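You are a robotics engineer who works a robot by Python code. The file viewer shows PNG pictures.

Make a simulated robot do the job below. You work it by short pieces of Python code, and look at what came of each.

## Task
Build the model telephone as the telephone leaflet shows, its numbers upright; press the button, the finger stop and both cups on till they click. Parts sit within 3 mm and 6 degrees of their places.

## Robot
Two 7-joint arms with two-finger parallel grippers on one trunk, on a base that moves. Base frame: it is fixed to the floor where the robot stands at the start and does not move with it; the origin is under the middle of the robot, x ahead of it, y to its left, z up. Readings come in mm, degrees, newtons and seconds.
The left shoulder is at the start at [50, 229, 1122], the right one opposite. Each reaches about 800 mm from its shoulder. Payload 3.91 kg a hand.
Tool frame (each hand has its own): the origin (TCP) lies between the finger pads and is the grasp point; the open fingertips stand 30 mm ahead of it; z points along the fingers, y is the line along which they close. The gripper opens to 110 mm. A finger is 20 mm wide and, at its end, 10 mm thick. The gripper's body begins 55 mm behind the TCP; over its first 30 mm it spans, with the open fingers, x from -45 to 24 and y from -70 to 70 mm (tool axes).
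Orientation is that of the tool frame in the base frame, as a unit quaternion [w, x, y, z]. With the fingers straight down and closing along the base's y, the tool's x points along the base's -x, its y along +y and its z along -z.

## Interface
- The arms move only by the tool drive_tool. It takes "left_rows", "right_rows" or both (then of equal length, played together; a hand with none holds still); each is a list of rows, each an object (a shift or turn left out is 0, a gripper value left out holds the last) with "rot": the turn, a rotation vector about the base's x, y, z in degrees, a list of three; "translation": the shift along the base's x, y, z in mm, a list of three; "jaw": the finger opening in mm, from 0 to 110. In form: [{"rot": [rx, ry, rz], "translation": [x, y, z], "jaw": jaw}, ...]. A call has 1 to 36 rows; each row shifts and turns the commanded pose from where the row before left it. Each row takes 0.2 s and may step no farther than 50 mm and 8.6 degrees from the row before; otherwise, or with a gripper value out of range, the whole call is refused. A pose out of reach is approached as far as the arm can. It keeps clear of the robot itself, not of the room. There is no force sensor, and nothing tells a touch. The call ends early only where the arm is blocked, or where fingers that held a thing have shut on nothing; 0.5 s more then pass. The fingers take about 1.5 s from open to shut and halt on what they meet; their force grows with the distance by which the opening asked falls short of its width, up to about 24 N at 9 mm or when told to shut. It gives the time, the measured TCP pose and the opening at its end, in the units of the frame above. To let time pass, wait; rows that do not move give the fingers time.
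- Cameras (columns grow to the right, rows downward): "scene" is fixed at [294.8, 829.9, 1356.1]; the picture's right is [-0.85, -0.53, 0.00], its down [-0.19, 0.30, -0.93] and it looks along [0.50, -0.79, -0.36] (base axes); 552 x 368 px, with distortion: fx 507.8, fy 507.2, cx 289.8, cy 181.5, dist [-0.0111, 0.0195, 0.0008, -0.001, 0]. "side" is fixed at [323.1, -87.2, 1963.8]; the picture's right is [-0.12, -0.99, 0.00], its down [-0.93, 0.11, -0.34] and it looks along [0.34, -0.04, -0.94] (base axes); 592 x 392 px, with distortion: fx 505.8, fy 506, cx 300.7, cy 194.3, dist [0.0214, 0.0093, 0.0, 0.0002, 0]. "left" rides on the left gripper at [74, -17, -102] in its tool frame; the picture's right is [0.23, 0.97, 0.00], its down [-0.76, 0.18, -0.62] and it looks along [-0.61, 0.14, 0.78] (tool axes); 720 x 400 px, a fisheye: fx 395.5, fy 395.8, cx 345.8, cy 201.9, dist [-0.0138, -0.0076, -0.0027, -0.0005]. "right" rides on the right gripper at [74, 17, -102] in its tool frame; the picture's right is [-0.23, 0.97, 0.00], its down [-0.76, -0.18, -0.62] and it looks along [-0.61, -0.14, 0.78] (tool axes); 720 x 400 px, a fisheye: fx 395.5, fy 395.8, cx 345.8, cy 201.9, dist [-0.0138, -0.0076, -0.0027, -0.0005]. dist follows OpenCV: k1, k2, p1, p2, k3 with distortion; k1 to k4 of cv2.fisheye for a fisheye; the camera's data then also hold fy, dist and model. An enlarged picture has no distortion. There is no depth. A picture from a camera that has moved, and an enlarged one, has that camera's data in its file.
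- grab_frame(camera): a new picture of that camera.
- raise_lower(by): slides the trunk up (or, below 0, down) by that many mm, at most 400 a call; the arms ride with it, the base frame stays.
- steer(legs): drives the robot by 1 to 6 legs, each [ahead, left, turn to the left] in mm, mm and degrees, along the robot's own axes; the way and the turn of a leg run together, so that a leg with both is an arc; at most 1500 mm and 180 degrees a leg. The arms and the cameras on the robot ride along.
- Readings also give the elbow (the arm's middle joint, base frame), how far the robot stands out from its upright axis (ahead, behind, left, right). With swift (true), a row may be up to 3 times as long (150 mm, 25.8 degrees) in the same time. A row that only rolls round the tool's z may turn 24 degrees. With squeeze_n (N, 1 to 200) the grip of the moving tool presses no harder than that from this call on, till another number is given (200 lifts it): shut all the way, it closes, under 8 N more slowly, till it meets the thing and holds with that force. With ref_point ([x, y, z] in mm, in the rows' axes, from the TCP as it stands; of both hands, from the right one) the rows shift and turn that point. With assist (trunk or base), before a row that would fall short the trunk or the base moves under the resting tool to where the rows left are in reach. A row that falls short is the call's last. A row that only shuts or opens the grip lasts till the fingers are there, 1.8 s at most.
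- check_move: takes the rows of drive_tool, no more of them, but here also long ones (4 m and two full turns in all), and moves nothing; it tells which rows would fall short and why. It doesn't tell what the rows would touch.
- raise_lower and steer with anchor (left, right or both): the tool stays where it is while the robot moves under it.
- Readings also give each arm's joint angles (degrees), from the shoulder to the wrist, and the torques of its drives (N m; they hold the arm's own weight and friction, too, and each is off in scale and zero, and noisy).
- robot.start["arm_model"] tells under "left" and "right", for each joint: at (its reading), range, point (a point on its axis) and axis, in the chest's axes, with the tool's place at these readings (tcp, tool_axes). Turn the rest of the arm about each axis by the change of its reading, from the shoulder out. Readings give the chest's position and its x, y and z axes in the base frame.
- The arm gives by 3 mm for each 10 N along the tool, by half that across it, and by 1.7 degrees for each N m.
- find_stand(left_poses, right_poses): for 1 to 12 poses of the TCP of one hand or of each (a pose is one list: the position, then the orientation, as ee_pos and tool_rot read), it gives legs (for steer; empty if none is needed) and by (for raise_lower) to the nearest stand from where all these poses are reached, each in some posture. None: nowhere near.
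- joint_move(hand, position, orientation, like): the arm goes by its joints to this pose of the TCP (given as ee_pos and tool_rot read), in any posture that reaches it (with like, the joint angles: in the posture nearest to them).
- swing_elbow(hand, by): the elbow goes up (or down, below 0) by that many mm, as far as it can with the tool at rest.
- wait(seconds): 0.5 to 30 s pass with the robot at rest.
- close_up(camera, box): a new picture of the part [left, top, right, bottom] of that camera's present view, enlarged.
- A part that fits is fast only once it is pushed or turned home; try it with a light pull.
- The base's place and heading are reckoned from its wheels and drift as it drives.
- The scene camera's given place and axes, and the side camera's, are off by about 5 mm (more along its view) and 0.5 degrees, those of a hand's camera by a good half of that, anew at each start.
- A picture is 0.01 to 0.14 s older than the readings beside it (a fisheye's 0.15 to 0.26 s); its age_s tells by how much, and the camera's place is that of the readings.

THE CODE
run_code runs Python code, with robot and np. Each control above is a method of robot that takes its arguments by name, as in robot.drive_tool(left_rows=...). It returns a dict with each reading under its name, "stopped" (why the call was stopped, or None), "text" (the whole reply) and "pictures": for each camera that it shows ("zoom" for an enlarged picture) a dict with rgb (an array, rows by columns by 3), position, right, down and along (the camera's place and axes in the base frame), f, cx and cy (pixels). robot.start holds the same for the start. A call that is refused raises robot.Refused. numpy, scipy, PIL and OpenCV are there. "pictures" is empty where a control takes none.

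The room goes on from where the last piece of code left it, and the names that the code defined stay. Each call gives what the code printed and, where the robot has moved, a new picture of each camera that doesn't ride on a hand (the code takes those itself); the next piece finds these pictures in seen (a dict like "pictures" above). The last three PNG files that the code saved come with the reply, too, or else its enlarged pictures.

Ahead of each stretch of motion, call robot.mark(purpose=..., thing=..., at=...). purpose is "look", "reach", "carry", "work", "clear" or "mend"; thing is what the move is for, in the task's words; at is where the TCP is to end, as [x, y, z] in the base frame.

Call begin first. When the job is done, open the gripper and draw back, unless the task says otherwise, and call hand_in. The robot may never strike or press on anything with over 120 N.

Request:
begin()

```text
The code runs in /workdir/runs/start0.
clock: 0.0
left_ee_pos: [415.5, 7.1, 1126.0]
left_tool_rot: [0.0, -0.001, 1.0, -0.001]
left_finger_gap: 110.1
left_joint angles: [108.0, 13.4, -77.0, 87.0, -72.7, 107.4, -101.7]
left_joint torques: [13.65, 1.29, 5.52, -1.84, 0.04, -0.11, 0.0]
left_elbow: [343.7, 283.3, 1219.1]
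right_ee_pos: [381.8, -292.5, 1127.1]
right_tool_rot: [0.0, 0.0, 1.0, 0.001]
right_finger_gap: 109.8
right_joint angles: [-18.7, 129.4, 36.2, 108.4, -51.3, 88.5, -143.0]
right_joint torques: [6.49, 8.23, 3.68, -5.59, 0.0, 0.09, -0.12]
right_elbow: [133.1, -460.7, 1308.9]
trunk travel left (down, up): [-342.0, 161.0]
robot x, y, heading: [3.3, 1.3, -0.0]
stands out: [461.0, 295.0, 345.0, 536.0]
chest position: [0.7, -0.4, 1121.4]
chest axes: [[1.0, 0.0, 0.0], [0.0, 1.0, 0.0], [0.0, 0.0, 1.0]]
at 0 s; pictures: scene, side
```

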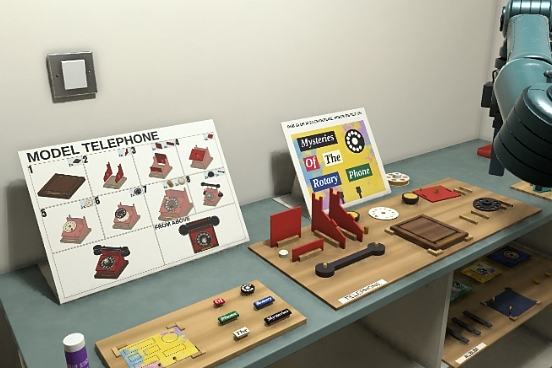

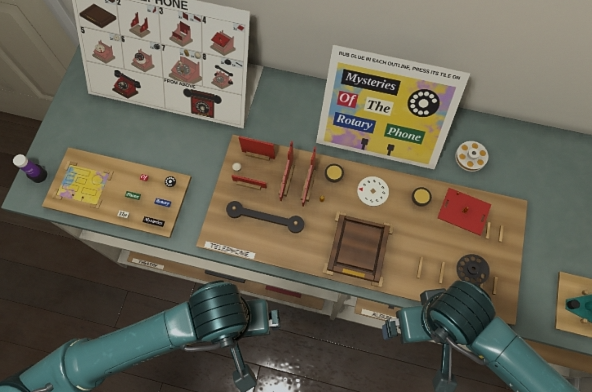

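```python
from PIL import Image
import cv2
def save(p,name):
    Image.fromarray(p['rgb'] if isinstance(p,dict) else p).save(name)
def zoom(cam,box,name=None):
    r=robot.close_up(camera=cam,box=box)
    p=r['pictures']['zoom']
    if name: save(p,name)
    return p
p=zoom('scene',[15,115,255,305],'a.png')
print(p['rgb'].shape,{k:v for k,v in p.items() if k!='rgb'})
p=zoom('side',[190,120,540,330],'b.png')
p=zoom('scene',[245,160,545,320],'c.png')
print(robot.start.keys())
print(robot.start['arm_model'])
```

```text
(372, 552, 3) {'position': array([ 294.8,  829.9, 1356.1]), 'right': array([-0.8459, -0.5333,  0.    ]), 'down': array([-0.1901,  0.3016, -0.9343]), 'along': array([ 0.4983, -0.7903, -0.3565]), 'f': 993.2, 'cx': 568.0, 'cy': 130.4, 'age_s': 0.094}
dict_keys(['stopped', 'text', 'clock', 'left_ee_pos', 'left_tool_rot', 'left_finger_gap', 'left_joint angles', 'left_joint torques', 'left_elbow', 'right_ee_pos', 'right_tool_rot', 'right_finger_gap', 'right_joint angles', 'right_joint torques', 'right_elbow', 'trunk travel left (down, up)', 'robot x, y, heading', 'stands out', 'chest position', 'chest axes', 'pictures', 'arm_model'])
{'left': {'at': [107.98, 13.42, -76.97, 87.0, -72.73, 107.41, -101.73], 'range': [[-66.0, 170.0], [-23.0, 147.0], [-147.0, 147.0], [2.0, 144.0], [-164.0, 164.0], [-115.0, 115.0], [-172.0, 172.0]], 'point': [[50.0, 164.6, 0.0], [50.0, 229.0, 0.0], [136.0, 250.6, 27.9], [339.7, 282.0, 98.7], [376.6, 197.9, 133.2], [416.1, 7.4, 194.3], [416.2, 7.4, 139.3]], 'axis': [[0.0, -1.0, 0.0], [-0.3086, 0.0, 0.9512], [-0.9252, -0.2321, -0.3002], [0.3505, -0.2194, -0.9105], [-0.1936, 0.9342, -0.2996], [0.9791, 0.2035, 0.0018], [-0.0018, 0.0001, 1.0]], 'slides': [False, False, False, False, False, False, False], 'tcp': [416.5, 7.3, 4.3], 'tool_axes':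 [[-1.0, -0.0003, -0.0018], [-0.0003, 1.0, -0.0001], [0.0018, -0.0001, -1.0]]}, 'right': {'at': [-18.69, 129.41, 36.23, 108.45, -51.3, 88.54, -143.02], 'range': [[-66.0, 170.0], [-23.0, 147.0], [-147.0, 147.0], [2.0, 144.0], [-164.0, 164.0], [-115.0, 115.0], [-172.0, 172.0]], 'point': [[50.0, -164.6, 0.0], [50.0, -229.0, 0.0], [68.9, -300.9, 55.9], [131.3, -461.0, 189.9], [217.6, -415.6, 200.0], [380.7, -293.2, 194.9], [380.7, -293.2, 139.9]], 'axis': [[0.0, -1.0, 0.0], [-0.9473, 0.0, 0.3205], [0.2035, -0.7726, 0.6014], [-0.3601, 0.5121, 0.7798], [0.7993, 0.6004, -0.0252], [-0.6006, 0.7995, -0.0006], [0.0006, -0.0003, -1.0]], 'slides': [False, False, False, False, False, False, False], 'tcp': [380.8, -293.2, 4.9], 'tool_axes': [[-1.0, 0.0011, -0.0006], [0.0011, 1.0, -0.0003], [0.0006, -0.0003, -1.0]]}}
at 0 s; pictures: a.png, b.png, c.png
```

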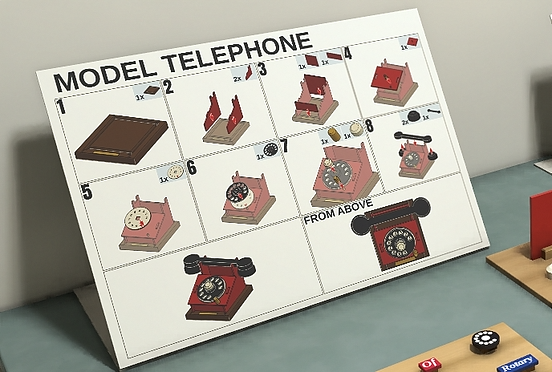

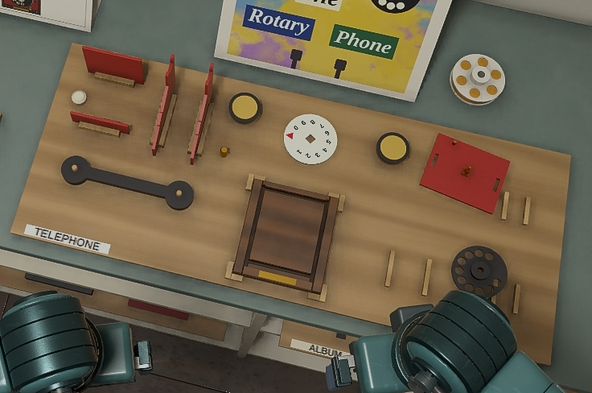

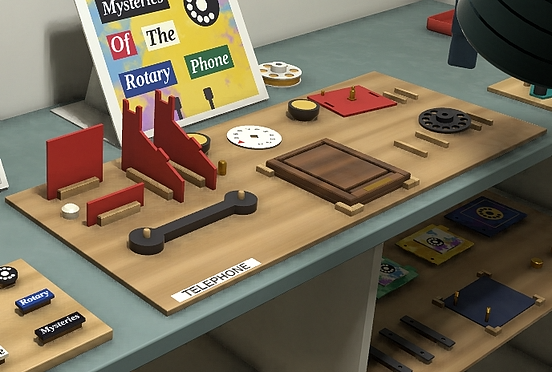

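```python
def tile(ims,nc):
    ims=[i['rgb'] if isinstance(i,dict) else i for i in ims]
    h=max(i.shape[0] for i in ims); w=max(i.shape[1] for i in ims)
    nr=(len(ims)+nc-1)//nc
    o=np.zeros((h*nr,w*nc,3),np.uint8)
    for k,i in enumerate(ims):
        r,c=divmod(k,nc); o[r*h:r*h+i.shape[0],c*w:c*w+i.shape[1]]=i
    return o
def zc(cam,u,v,w,h=None):
    h=h or w*2/3
    return zoom(cam,[int(u-w/2),int(v-h/2),int(u+w/2),int(v+h/2)])
cs=[(60,182),(112,172),(158,164),(200,155),(73,228),(123,215),(172,202),(210,190)]
ims=[zc('scene',u,v,78,52) for u,v in cs]
print([i['rgb'].shape for i in ims])
def up(i,s):
    i=i['rgb'] if isinstance(i,dict) else i
    return cv2.resize(i,None,fx=s,fy=s,interpolation=cv2.INTER_CUBIC)
save(up(tile(ims[:4],2),1.4),'a.png'); save(up(tile(ims[4:],2),1.4),'b.png')
ims2=[zc('scene',111,263,78,52),zc('scene',198,235,78,52),zc('side',126,83,60,40),zc('side',204,100,60,40)]
save(up(tile(ims2,2),1.4),'c.png')
```

```text
[(372, 552, 3), (372, 552, 3), (372, 552, 3), (372, 552, 3), (372, 552, 3), (372, 552, 3), (372, 552, 3), (372, 552, 3)]
at 0 s; pictures: a.png, b.png, c.png
```

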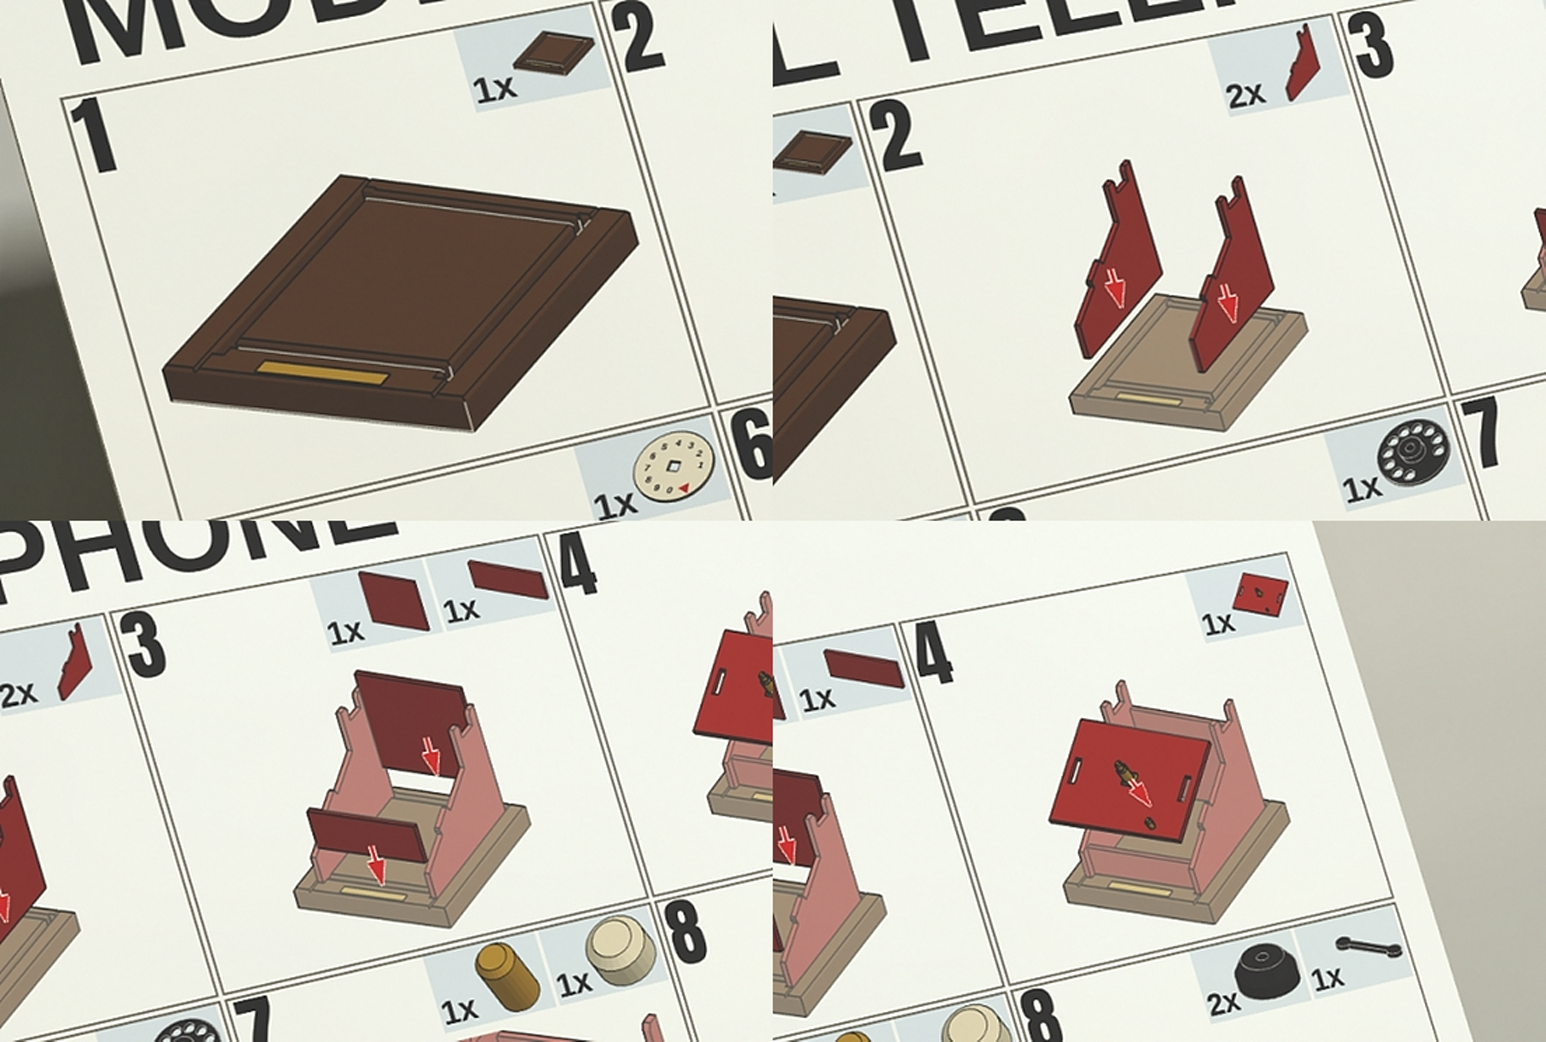

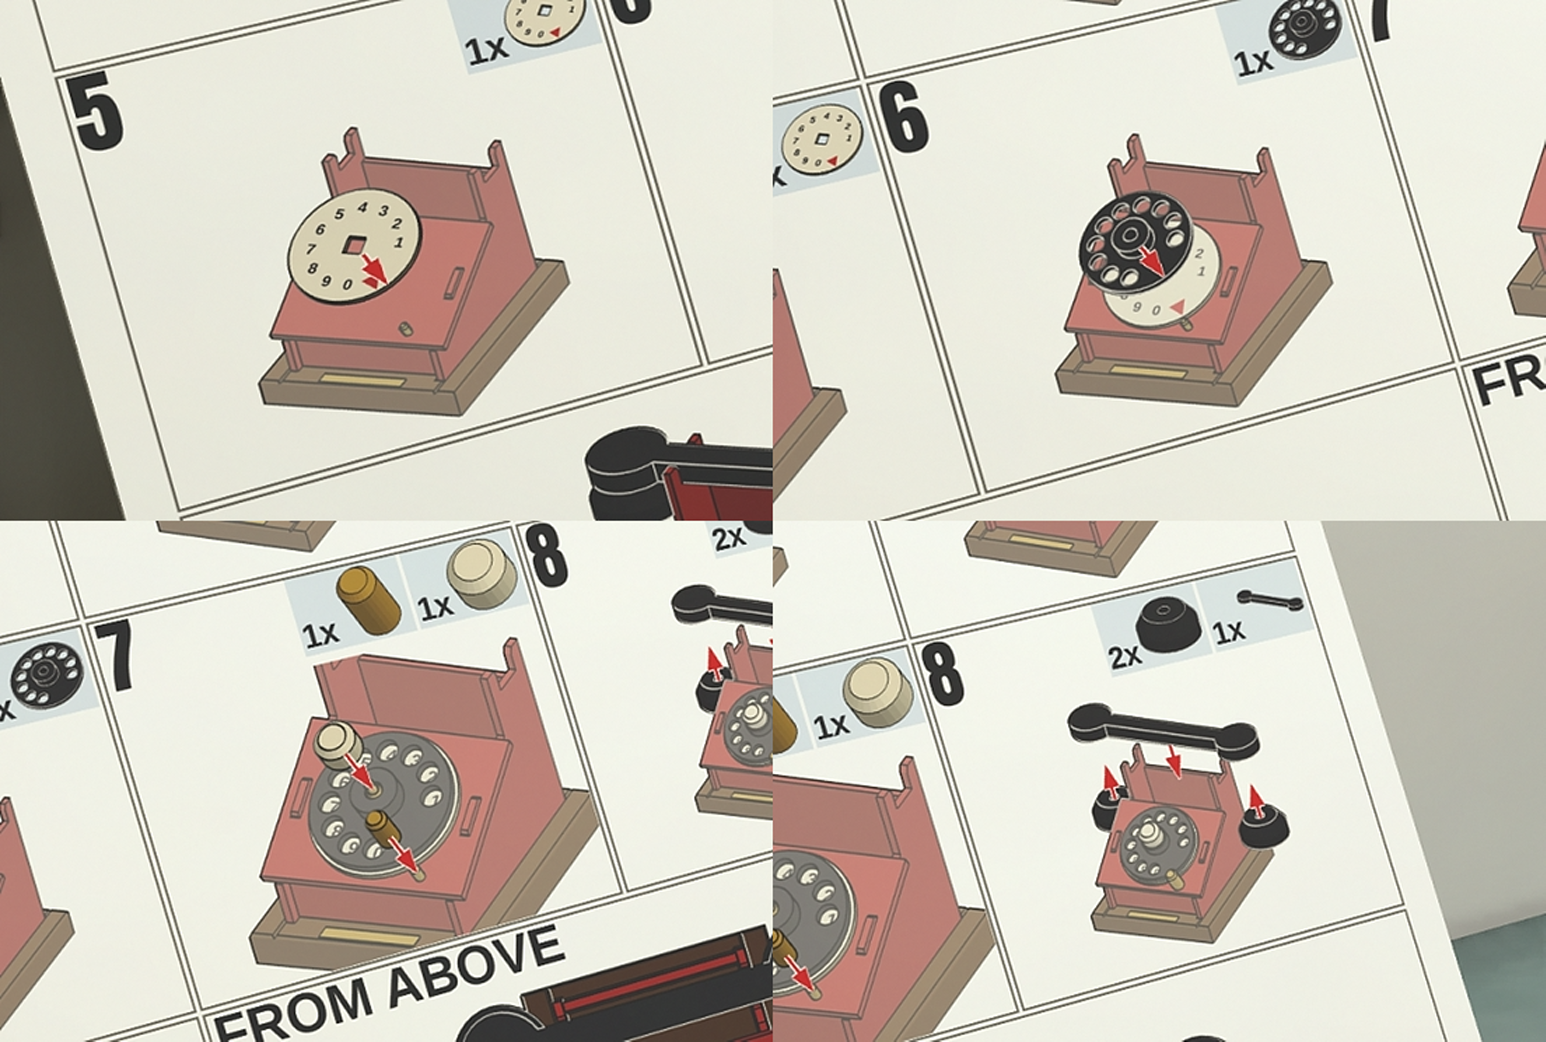

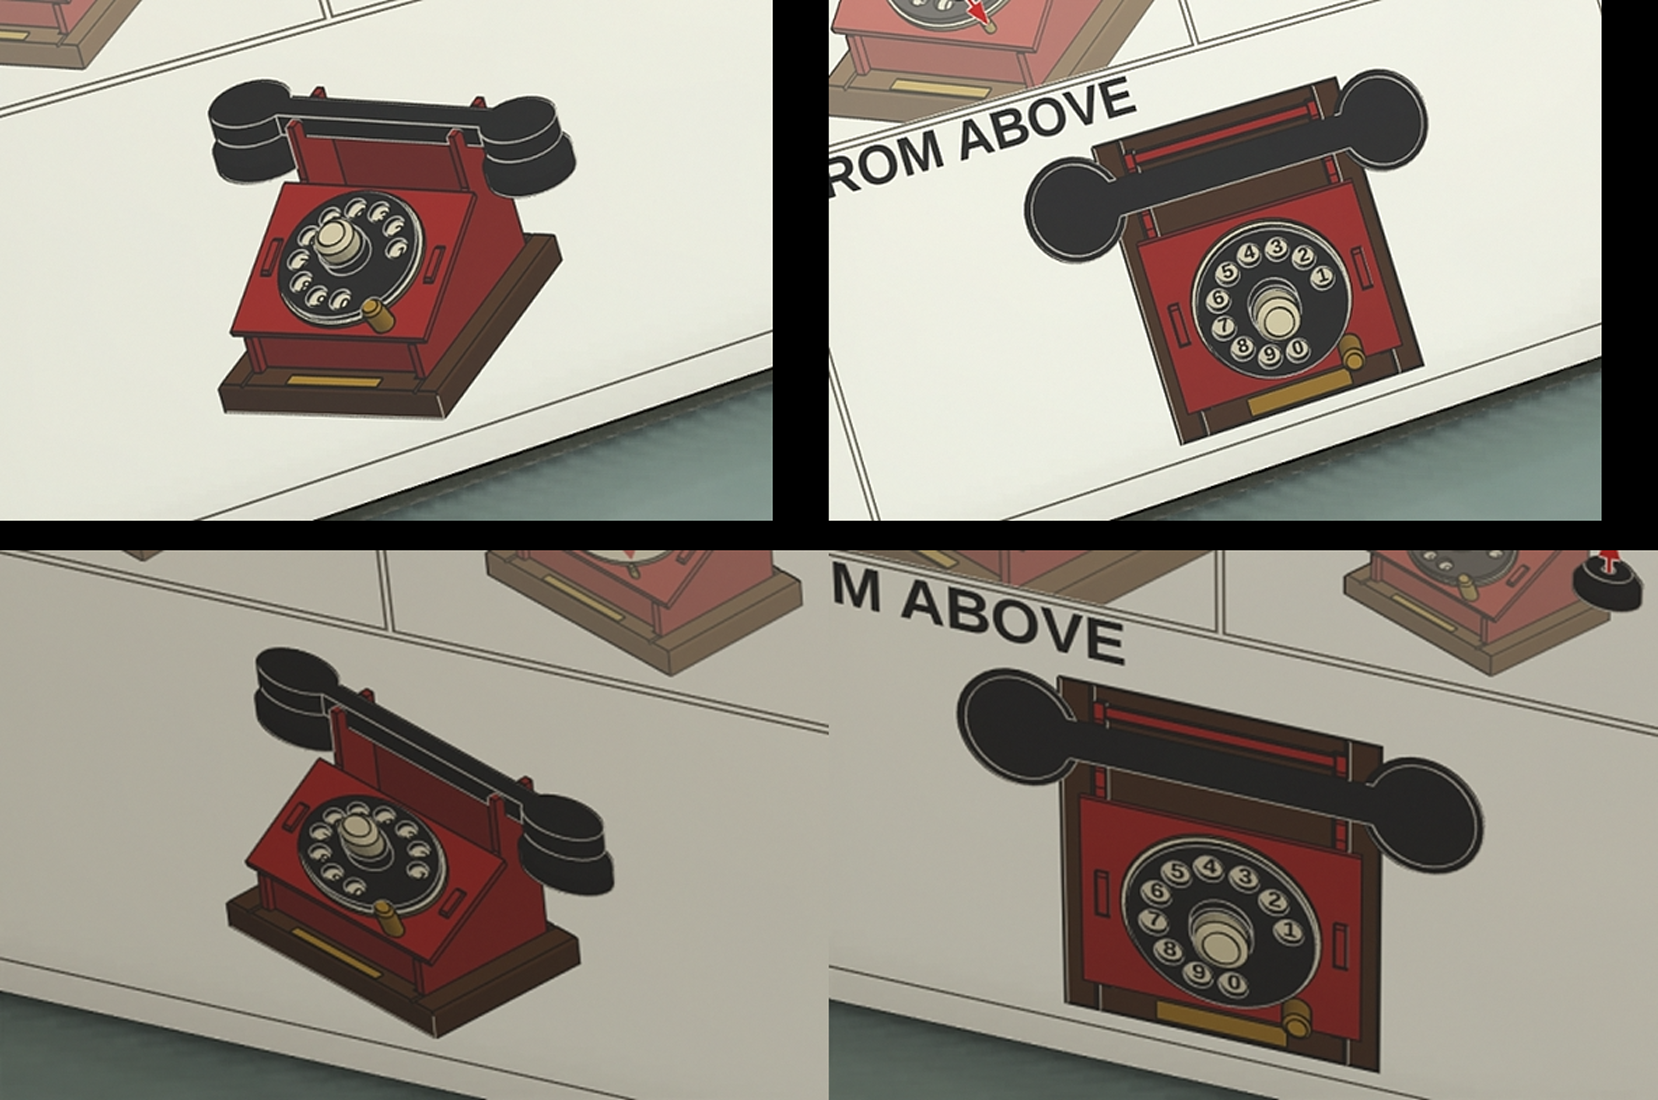

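```python
S={}
S['walls']=zc('side',255,165,96,64)
S['sides']=zc('side',300,175,96,64)
S['base']=zc('side',360,247,108,72)
S['disc']=zc('side',372,188,96,64)
S['plate']=zc('side',455,208,96,64)
S['wheel']=zc('side',470,265,96,64)
S['bar']=zc('side',265,215,96,64)
print(S['bar']['f'],S['bar']['rgb'].shape)
save(up(tile([S['walls'],S['sides'],S['base'],S['disc']],2),1.5),'a.png')
save(up(tile([S['plate'],S['wheel'],S['bar']],2),1.5),'b.png')
L=robot.grab_frame(camera='left')['pictures']['left'];R=robot.grab_frame(camera='right')['pictures']['right']
print({k:v for k,v in L.items() if k!='rgb'})
save(up(tile([L,R],1),1.5),'c.png')
```

```text
3104.8 (393, 592, 3)
{'position': array([ 343. ,  -10. , 1228.4]), 'right': array([-0.2284,  0.9736, -0.0011]), 'down': array([0.7601, 0.1789, 0.6247]), 'along': array([ 0.6084,  0.1419, -0.7809]), 'f': 395.5, 'cx': 345.8, 'cy': 201.9, 'fy': 395.8, 'dist': array([-0.0138, -0.0076, -0.0027, -0.0005]), 'model': 'fisheye', 'age_s': 0.192}
at 0 s; pictures: a.png, b.png, c.png
```

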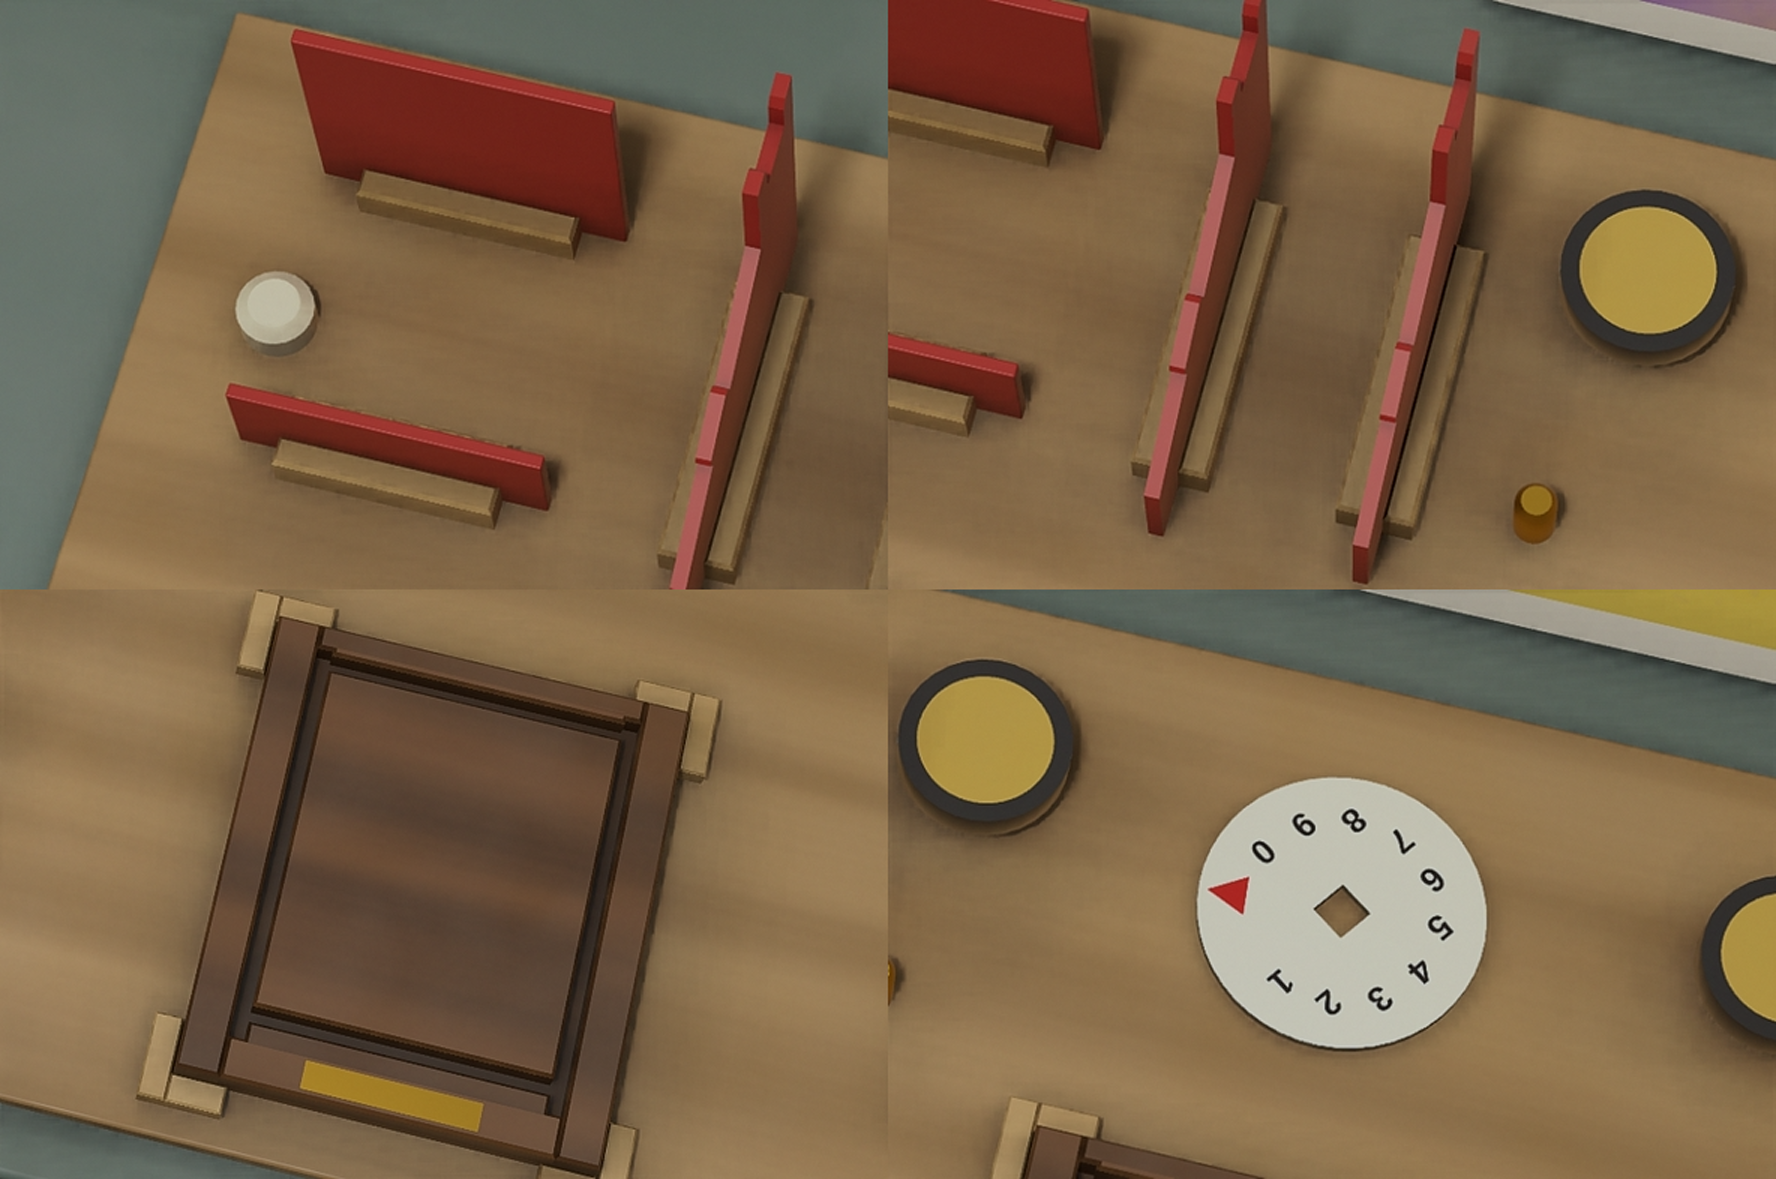

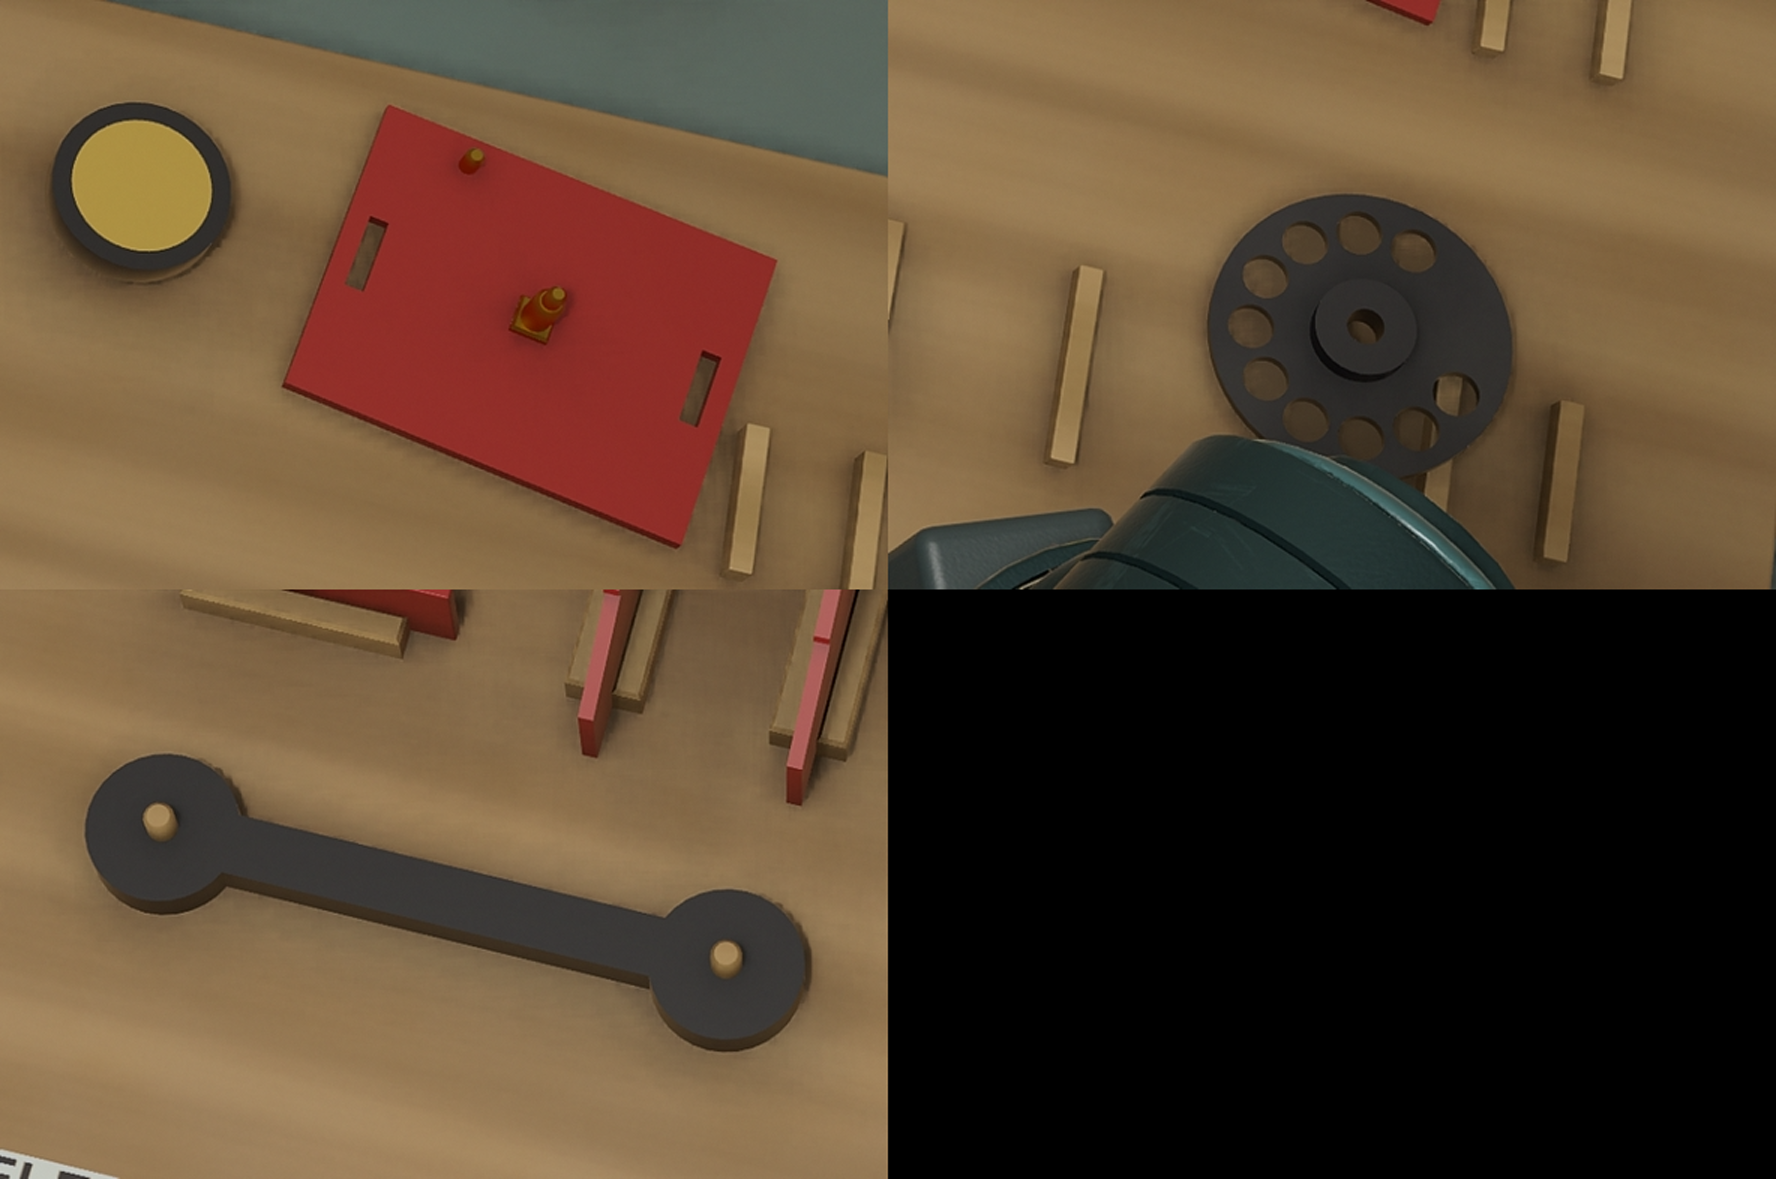

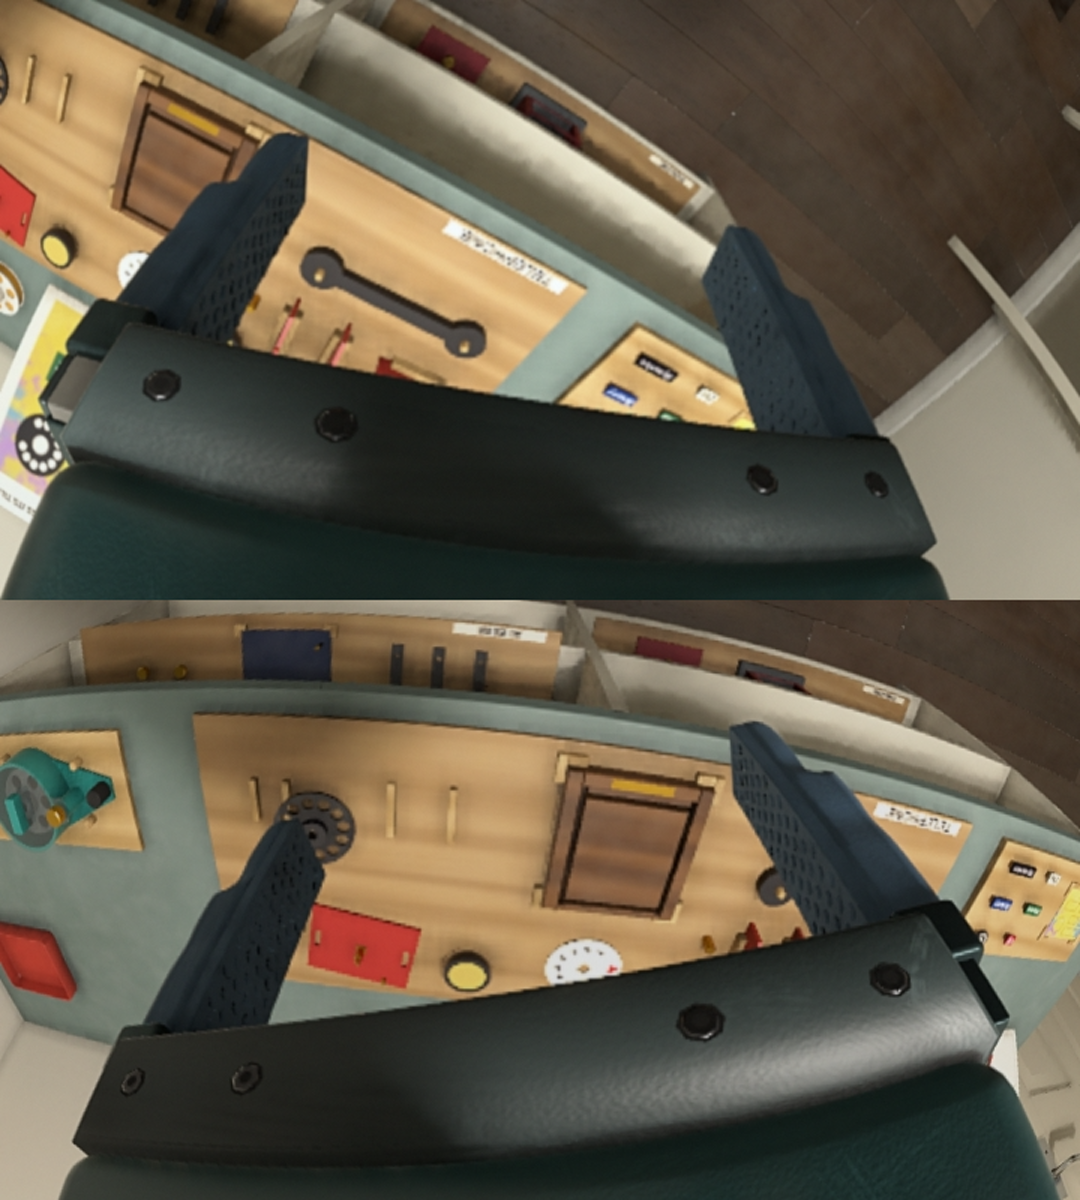

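```python
C={}
C['walls']=zc('scene',297,235,90,60)
C['sides']=zc('scene',337,220,90,60)
C['base']=zc('scene',430,233,90,60)
C['disc']=zc('scene',385,210,90,60)
C['plate']=zc('scene',430,197,90,60)
C['wheel']=zc('scene',482,205,90,60)
C['bar']=zc('scene',350,260,90,60)
save(up(tile([C['walls'],C['sides'],C['base'],C['disc']],2),1.5),'a.png')
save(up(tile([C['plate'],C['wheel'],C['bar']],2),1.5),'b.png')
```

```text
at 0 s; pictures: a.png, b.png
```

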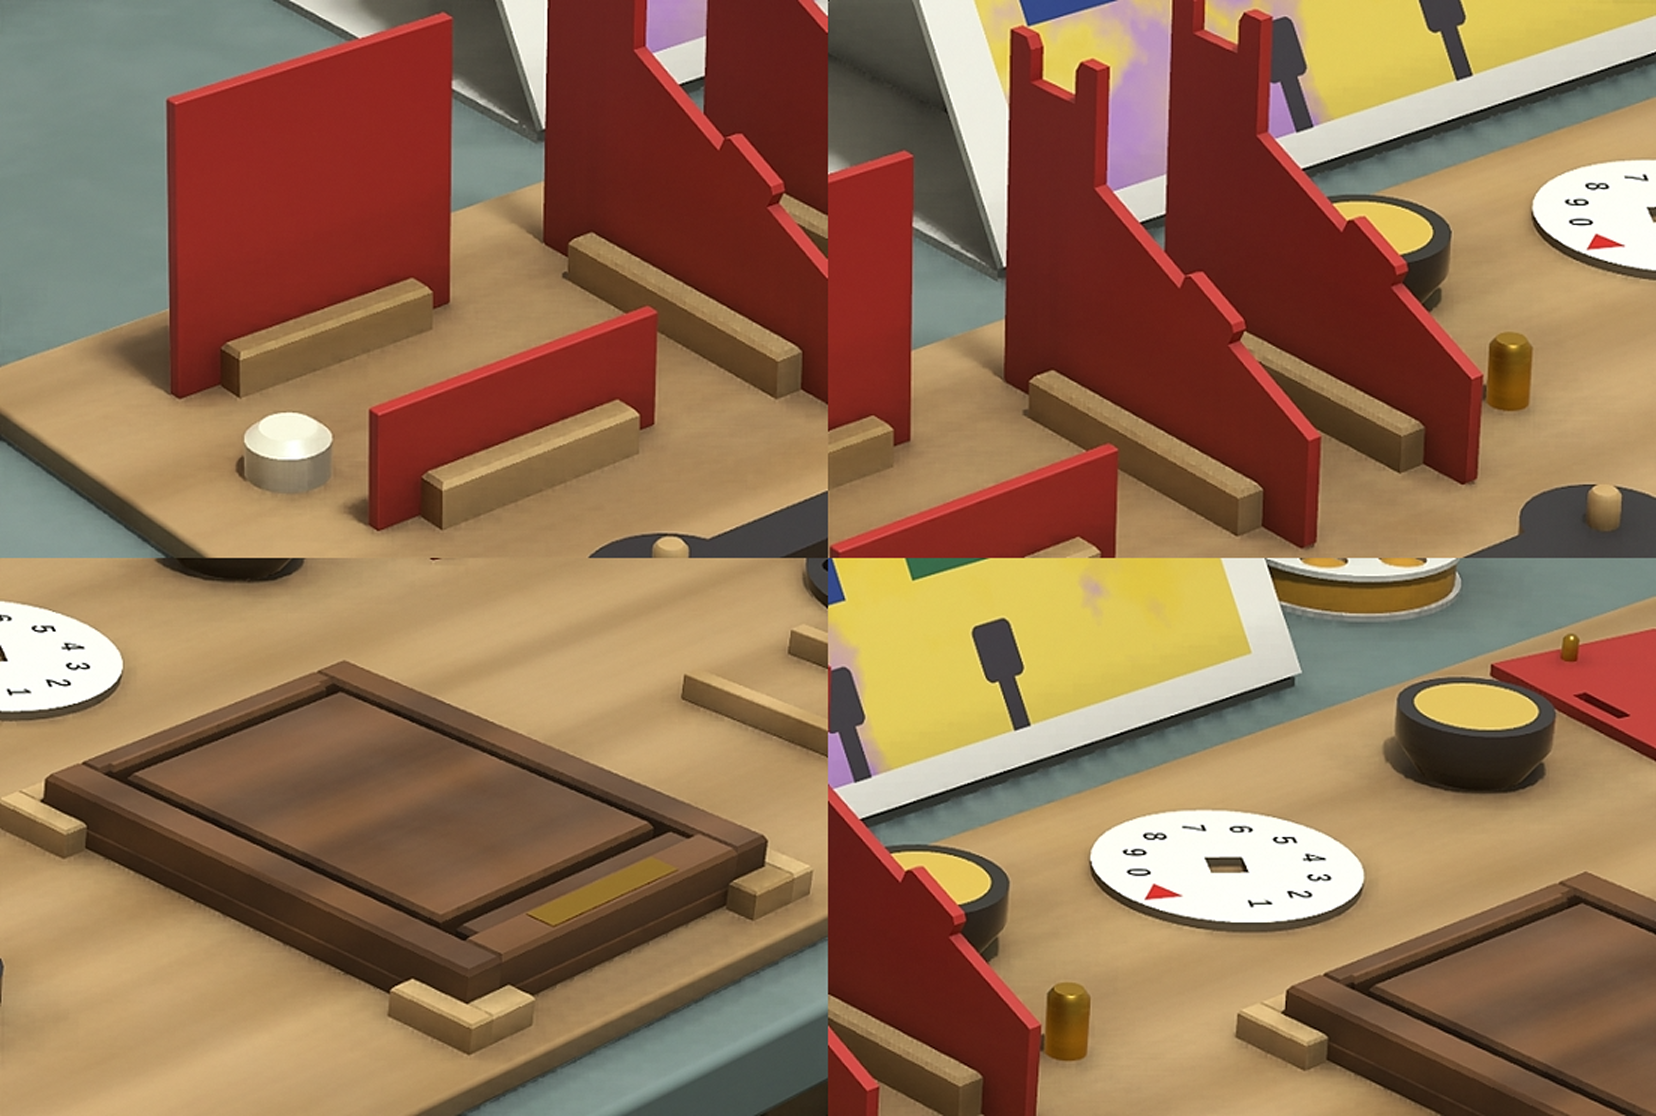

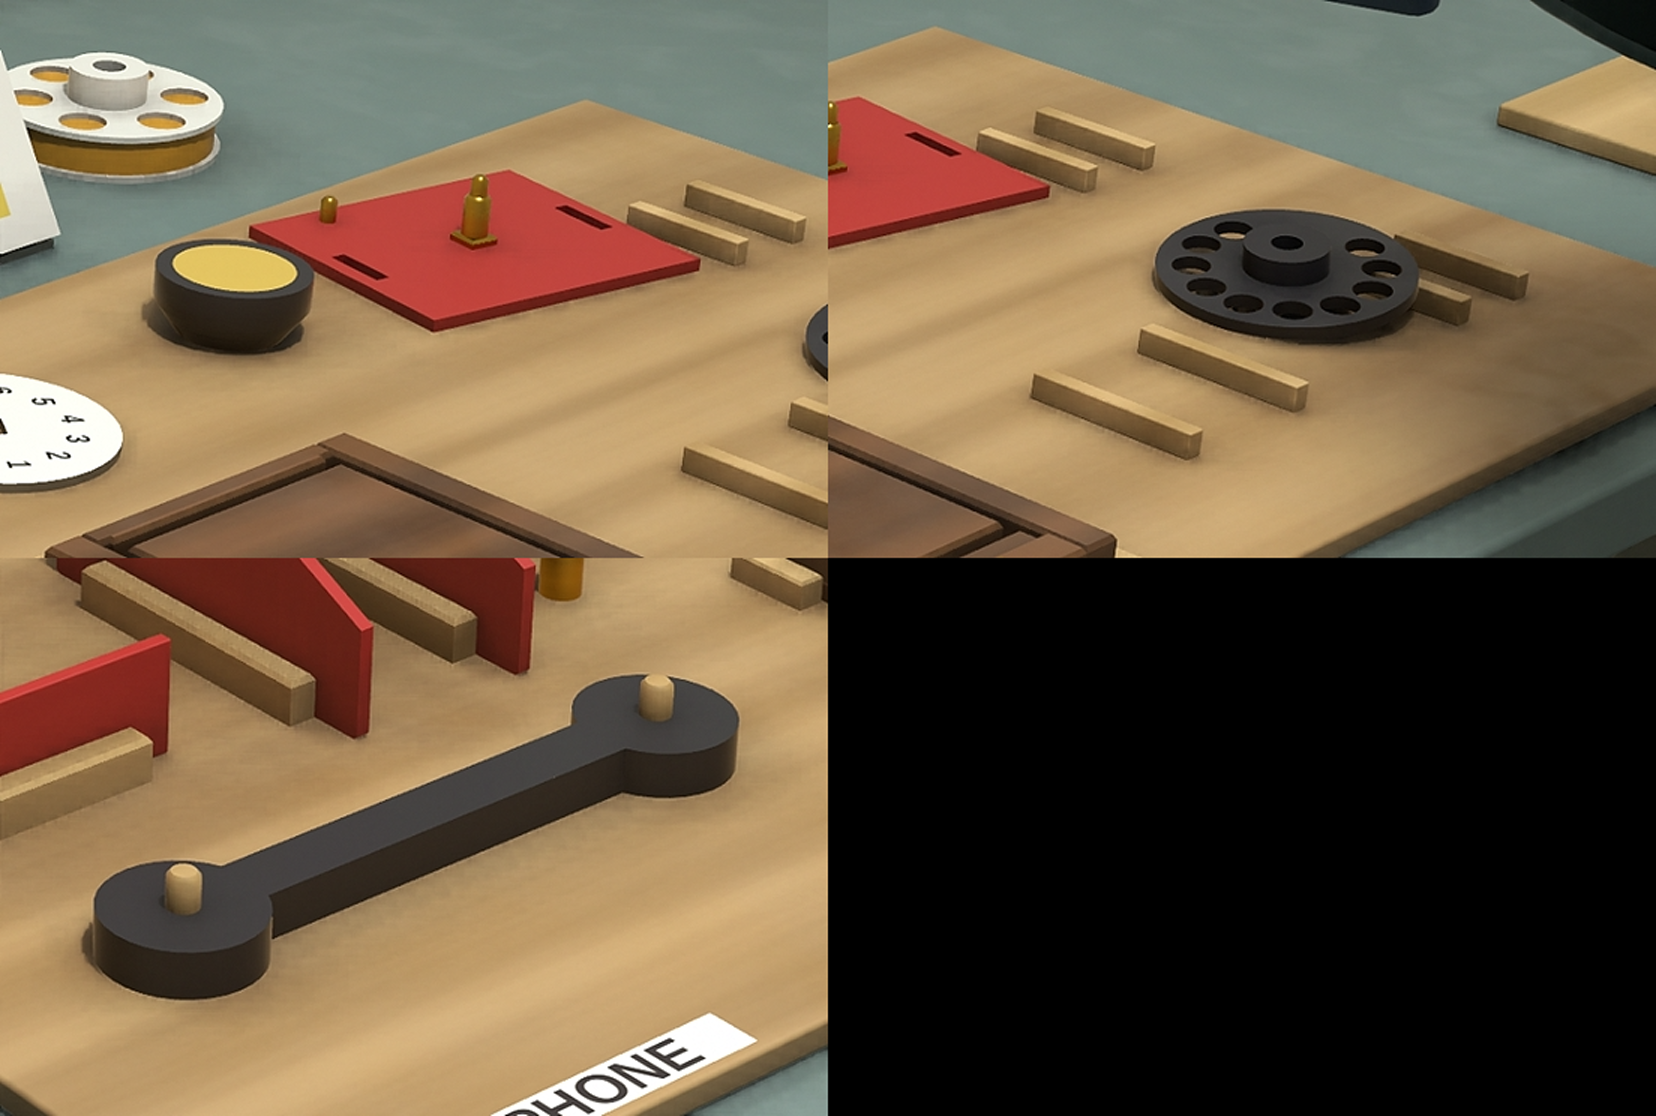

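```python
from scipy.spatial.transform import Rotation as Rot
from scipy.optimize import least_squares
np.set_printoptions(precision=2,suppress=True,linewidth=160)
def ray0(p,u,v):
    d=p['right']*(u-p['cx'])/p['f']+p['down']*(v-p['cy'])/p['f']+p['along']
    return np.array(p['position'],float),d/np.linalg.norm(d)
def tri(rays):
    A=np.zeros((3,3));b=np.zeros(3)
    for o,d in rays:
        M=np.eye(3)-np.outer(d,d);A+=M;b+=M@o
    X=np.linalg.solve(A,b)
    return X,[float(np.linalg.norm(np.cross(X-o,d))) for o,d in rays]
def sp(k,u,v): return (S[k],(u%888+.5)/1.5-.5,(v%589.5+.5)/1.5-.5)
def cp(k,u,v): return (C[k],(u%828+.5)/1.5-.5,(v%558+.5)/1.5-.5)
pts={
'board_bl':(sp('walls',238,14),cp('walls',-0+0,405)),
'back_tl':(sp('walls',292,41),cp('walls',175,104)),
'back_tr':(sp('walls',613,111),cp('walls',452,17)),
'back_bl':(sp('walls',325,173),cp('walls',178,398)),
'back_br':(sp('walls',626,241),cp('walls',449,303)),
'front_tl':(sp('walls',226,395),cp('walls',377,413)),
'front_tr':(sp('walls',543,467),cp('walls',657,311)),
'front_bl':(sp('walls',239,439),cp('walls',378,530)),
'front_br':(sp('walls',548,510),cp('walls',655,425)),
'button':(sp('walls',274,303),cp('walls',288,424)),
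'stop':(sp('sides',1537,499),cp('sides',1511,339)),
's1_fb':(sp('sides',1148,532),cp('sides',1306,548)),
's2_fb':(sp('sides',1353,580),cp('sides',1466,484)),
's1_ft':(sp('sides',1145,495),cp('sides',1311,440)),
's1_knee':(sp('sides',1220,153),cp('sides',1096,187)),
's1_horn':(sp('sides',1218,93),cp('sides',1097,70)),
'disc':(sp('disc',1342,911),cp('disc',1226,864)),
'cup2':(sp('plate',141,185),cp('plate',235,268)),
'axle':(sp('plate',558,293),cp('plate',480,176)),
'pin':(sp('plate',476,155),cp('plate',329,198)),
'pl_a':(sp('plate',388,105),cp('plate',250,227)),
'pl_b':(sp('plate',777,261),cp('plate',510,170)),
'pl_c':(sp('plate',681,543),cp('plate',699,261)),
'pl_d':(sp('plate',284,381),cp('plate',435,321)),
'wheel':(sp('wheel',1366,326),cp('wheel',1287,242)),
'peg1':(sp('bar',157,815),cp('bar',183,872)),
'peg2':(sp('bar',726,953),cp('bar',657,681)),
'gold_a':(sp('base',306,1061),cp('base',526,915)),
'gold_b':(sp('base',483,1104),cp('base',656,858)),
'gold_c':(sp('base',478,1131),cp('base',678,869)),
'gold_d':(sp('base',300,1088),cp('base',548,927)),
}
for k,(a,b) in pts.items():
    X,e=tri([ray0(*a),ray0(*b)]);print(k,X,np.round(e,1))
```

```text
board_bl [915.67  14.41 806.39] [5.4 5.4]
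back_tl [869.34  -4.25 889.06] [0.1 0.1]
back_tr [840.2  -83.85 888.86] [0. 0.]
back_bl [869.06  -3.91 810.22] [0.3 0.3]
back_br [839.6  -83.16 809.76] [0.3 0.3]
front_tl [794.39  24.38 840.78] [0.3 0.3]
front_tr [765.09 -55.54 840.03] [0.3 0.3]
front_bl [793.9   24.8  810.66] [0.2 0.2]
front_br [764.58 -54.89 809.72] [0.2 0.2]
button [826.95  11.65 822.53] [0.3 0.3]
stop [ 720.2  -185.69  827.2 ] [0.6 0.6]
s1_fb [728.37 -84.71 810.64] [0.1 0.1]
s2_fb [ 709.38 -136.46  810.23] [0.5 0.5]
s1_ft [728.31 -85.03 839.78] [0.2 0.2]
s1_knee [ 804.27 -113.65  877.5 ] [0. 0.]
s1_horn [ 805.83 -114.34  909.01] [0.6 0.6]
disc [ 727.48 -311.41  812.28] [1.1 1.1]
cup2 [ 695.16 -421.27  828.99] [1.1 1.1]
axle [ 652.37 -519.64  834.5 ] [1.4 1.4]
pin [ 696.27 -512.47  820.32] [1.4 1.4]
pl_a [ 715.23 -495.49  812.33] [1.3 1.3]
pl_b [ 660.79 -586.87  812.53] [1.6 1.6]
pl_c [ 589.5  -544.3   811.44] [1.6 1.6]
pl_d [ 643.2  -452.14  812.66] [1.1 1.1]
wheel [ 511.95 -503.79  825.5 ] [1.8 1.8]
peg1 [717.61  25.12 830.64] [0.1 0.1]
peg2 [ 664.44 -115.5   830.16] [0.6 0.6]
gold_a [ 545.35 -210.18  825.05] [1.3 1.3]
gold_b [ 527.13 -257.07  825.54] [0.8 0.8]
gold_c [ 520.45 -254.49  825.22] [1.3 1.3]
gold_d [ 538.62 -207.4   824.71] [1.8 1.8]
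at 0 s; pictures: none, as the robot has not moved
```

```python
print({k:v for k,v in R.items() if k!='rgb'})
print({k:v for k,v in L.items() if k!='rgb'})
H0={}
H0['Rbase']=zc('right',418,162,216,120)
H0['Lbase']=zc('left',125,100,216,120)
H0['Rbase_f']=zc('right',428,128,120,66)
H0['Rbase_b']=zc('right',408,195,120,66)
print([(k,v['f'],v['rgb'].shape) for k,v in H0.items()])
np.set_printoptions(precision=4)
print({k:v for k,v in H0['Rbase'].items() if k!='rgb'})
r=robot.grab_frame(camera='right');print(r['text'])
print(robot.start['left_ee_pos'],robot.start['left_tool_rot'],robot.start['right_tool_rot'])
save(up(tile(list(H0.values()),2),1.3),'a.png')
```

```text
{'position': array([ 308.3, -276.2, 1229.5]), 'right': array([ 0.23,  0.97, -0.  ]), 'down': array([ 0.76, -0.18,  0.62]), 'along': array([ 0.61, -0.14, -0.78]), 'f': 395.5, 'cx': 345.8, 'cy': 201.9, 'fy': 395.8, 'dist': array([-0.01, -0.01, -0.  , -0.  ]), 'model': 'fisheye', 'age_s': 0.226}
{'position': array([ 343. ,  -10. , 1228.4]), 'right': array([-0.23,  0.97, -0.  ]), 'down': array([0.76, 0.18, 0.62]), 'along': array([ 0.61,  0.14, -0.78]), 'f': 395.5, 'cx': 345.8, 'cy': 201.9, 'fy': 395.8, 'dist': array([-0.01, -0.01, -0.  , -0.  ]), 'model': 'fisheye', 'age_s': 0.192}
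[('Rbase', 1205.3, (720, 720, 3)), ('Lbase', 758.4, (720, 720, 3)), ('Rbase_f', 2174.9, (720, 720, 3)), ('Rbase_b', 2282.6, (720, 720, 3))]
{'position': array([ 308.3, -276.2, 1229.5]), 'right': array([ 0.2291,  0.9734, -0.0016]), 'down': array([ 0.7615, -0.1782,  0.6232]), 'along': array([ 0.6063, -0.1439, -0.7821]), 'f': 1205.3, 'cx': 111.9, 'cy': 495.3, 'age_s': 0.226}
taken
[415.5, 7.1, 1126.0] [0.0, -0.001, 1.0, -0.001] [0.0, 0.0, 1.0, 0.001]
at 0 s; pictures: a.png
```

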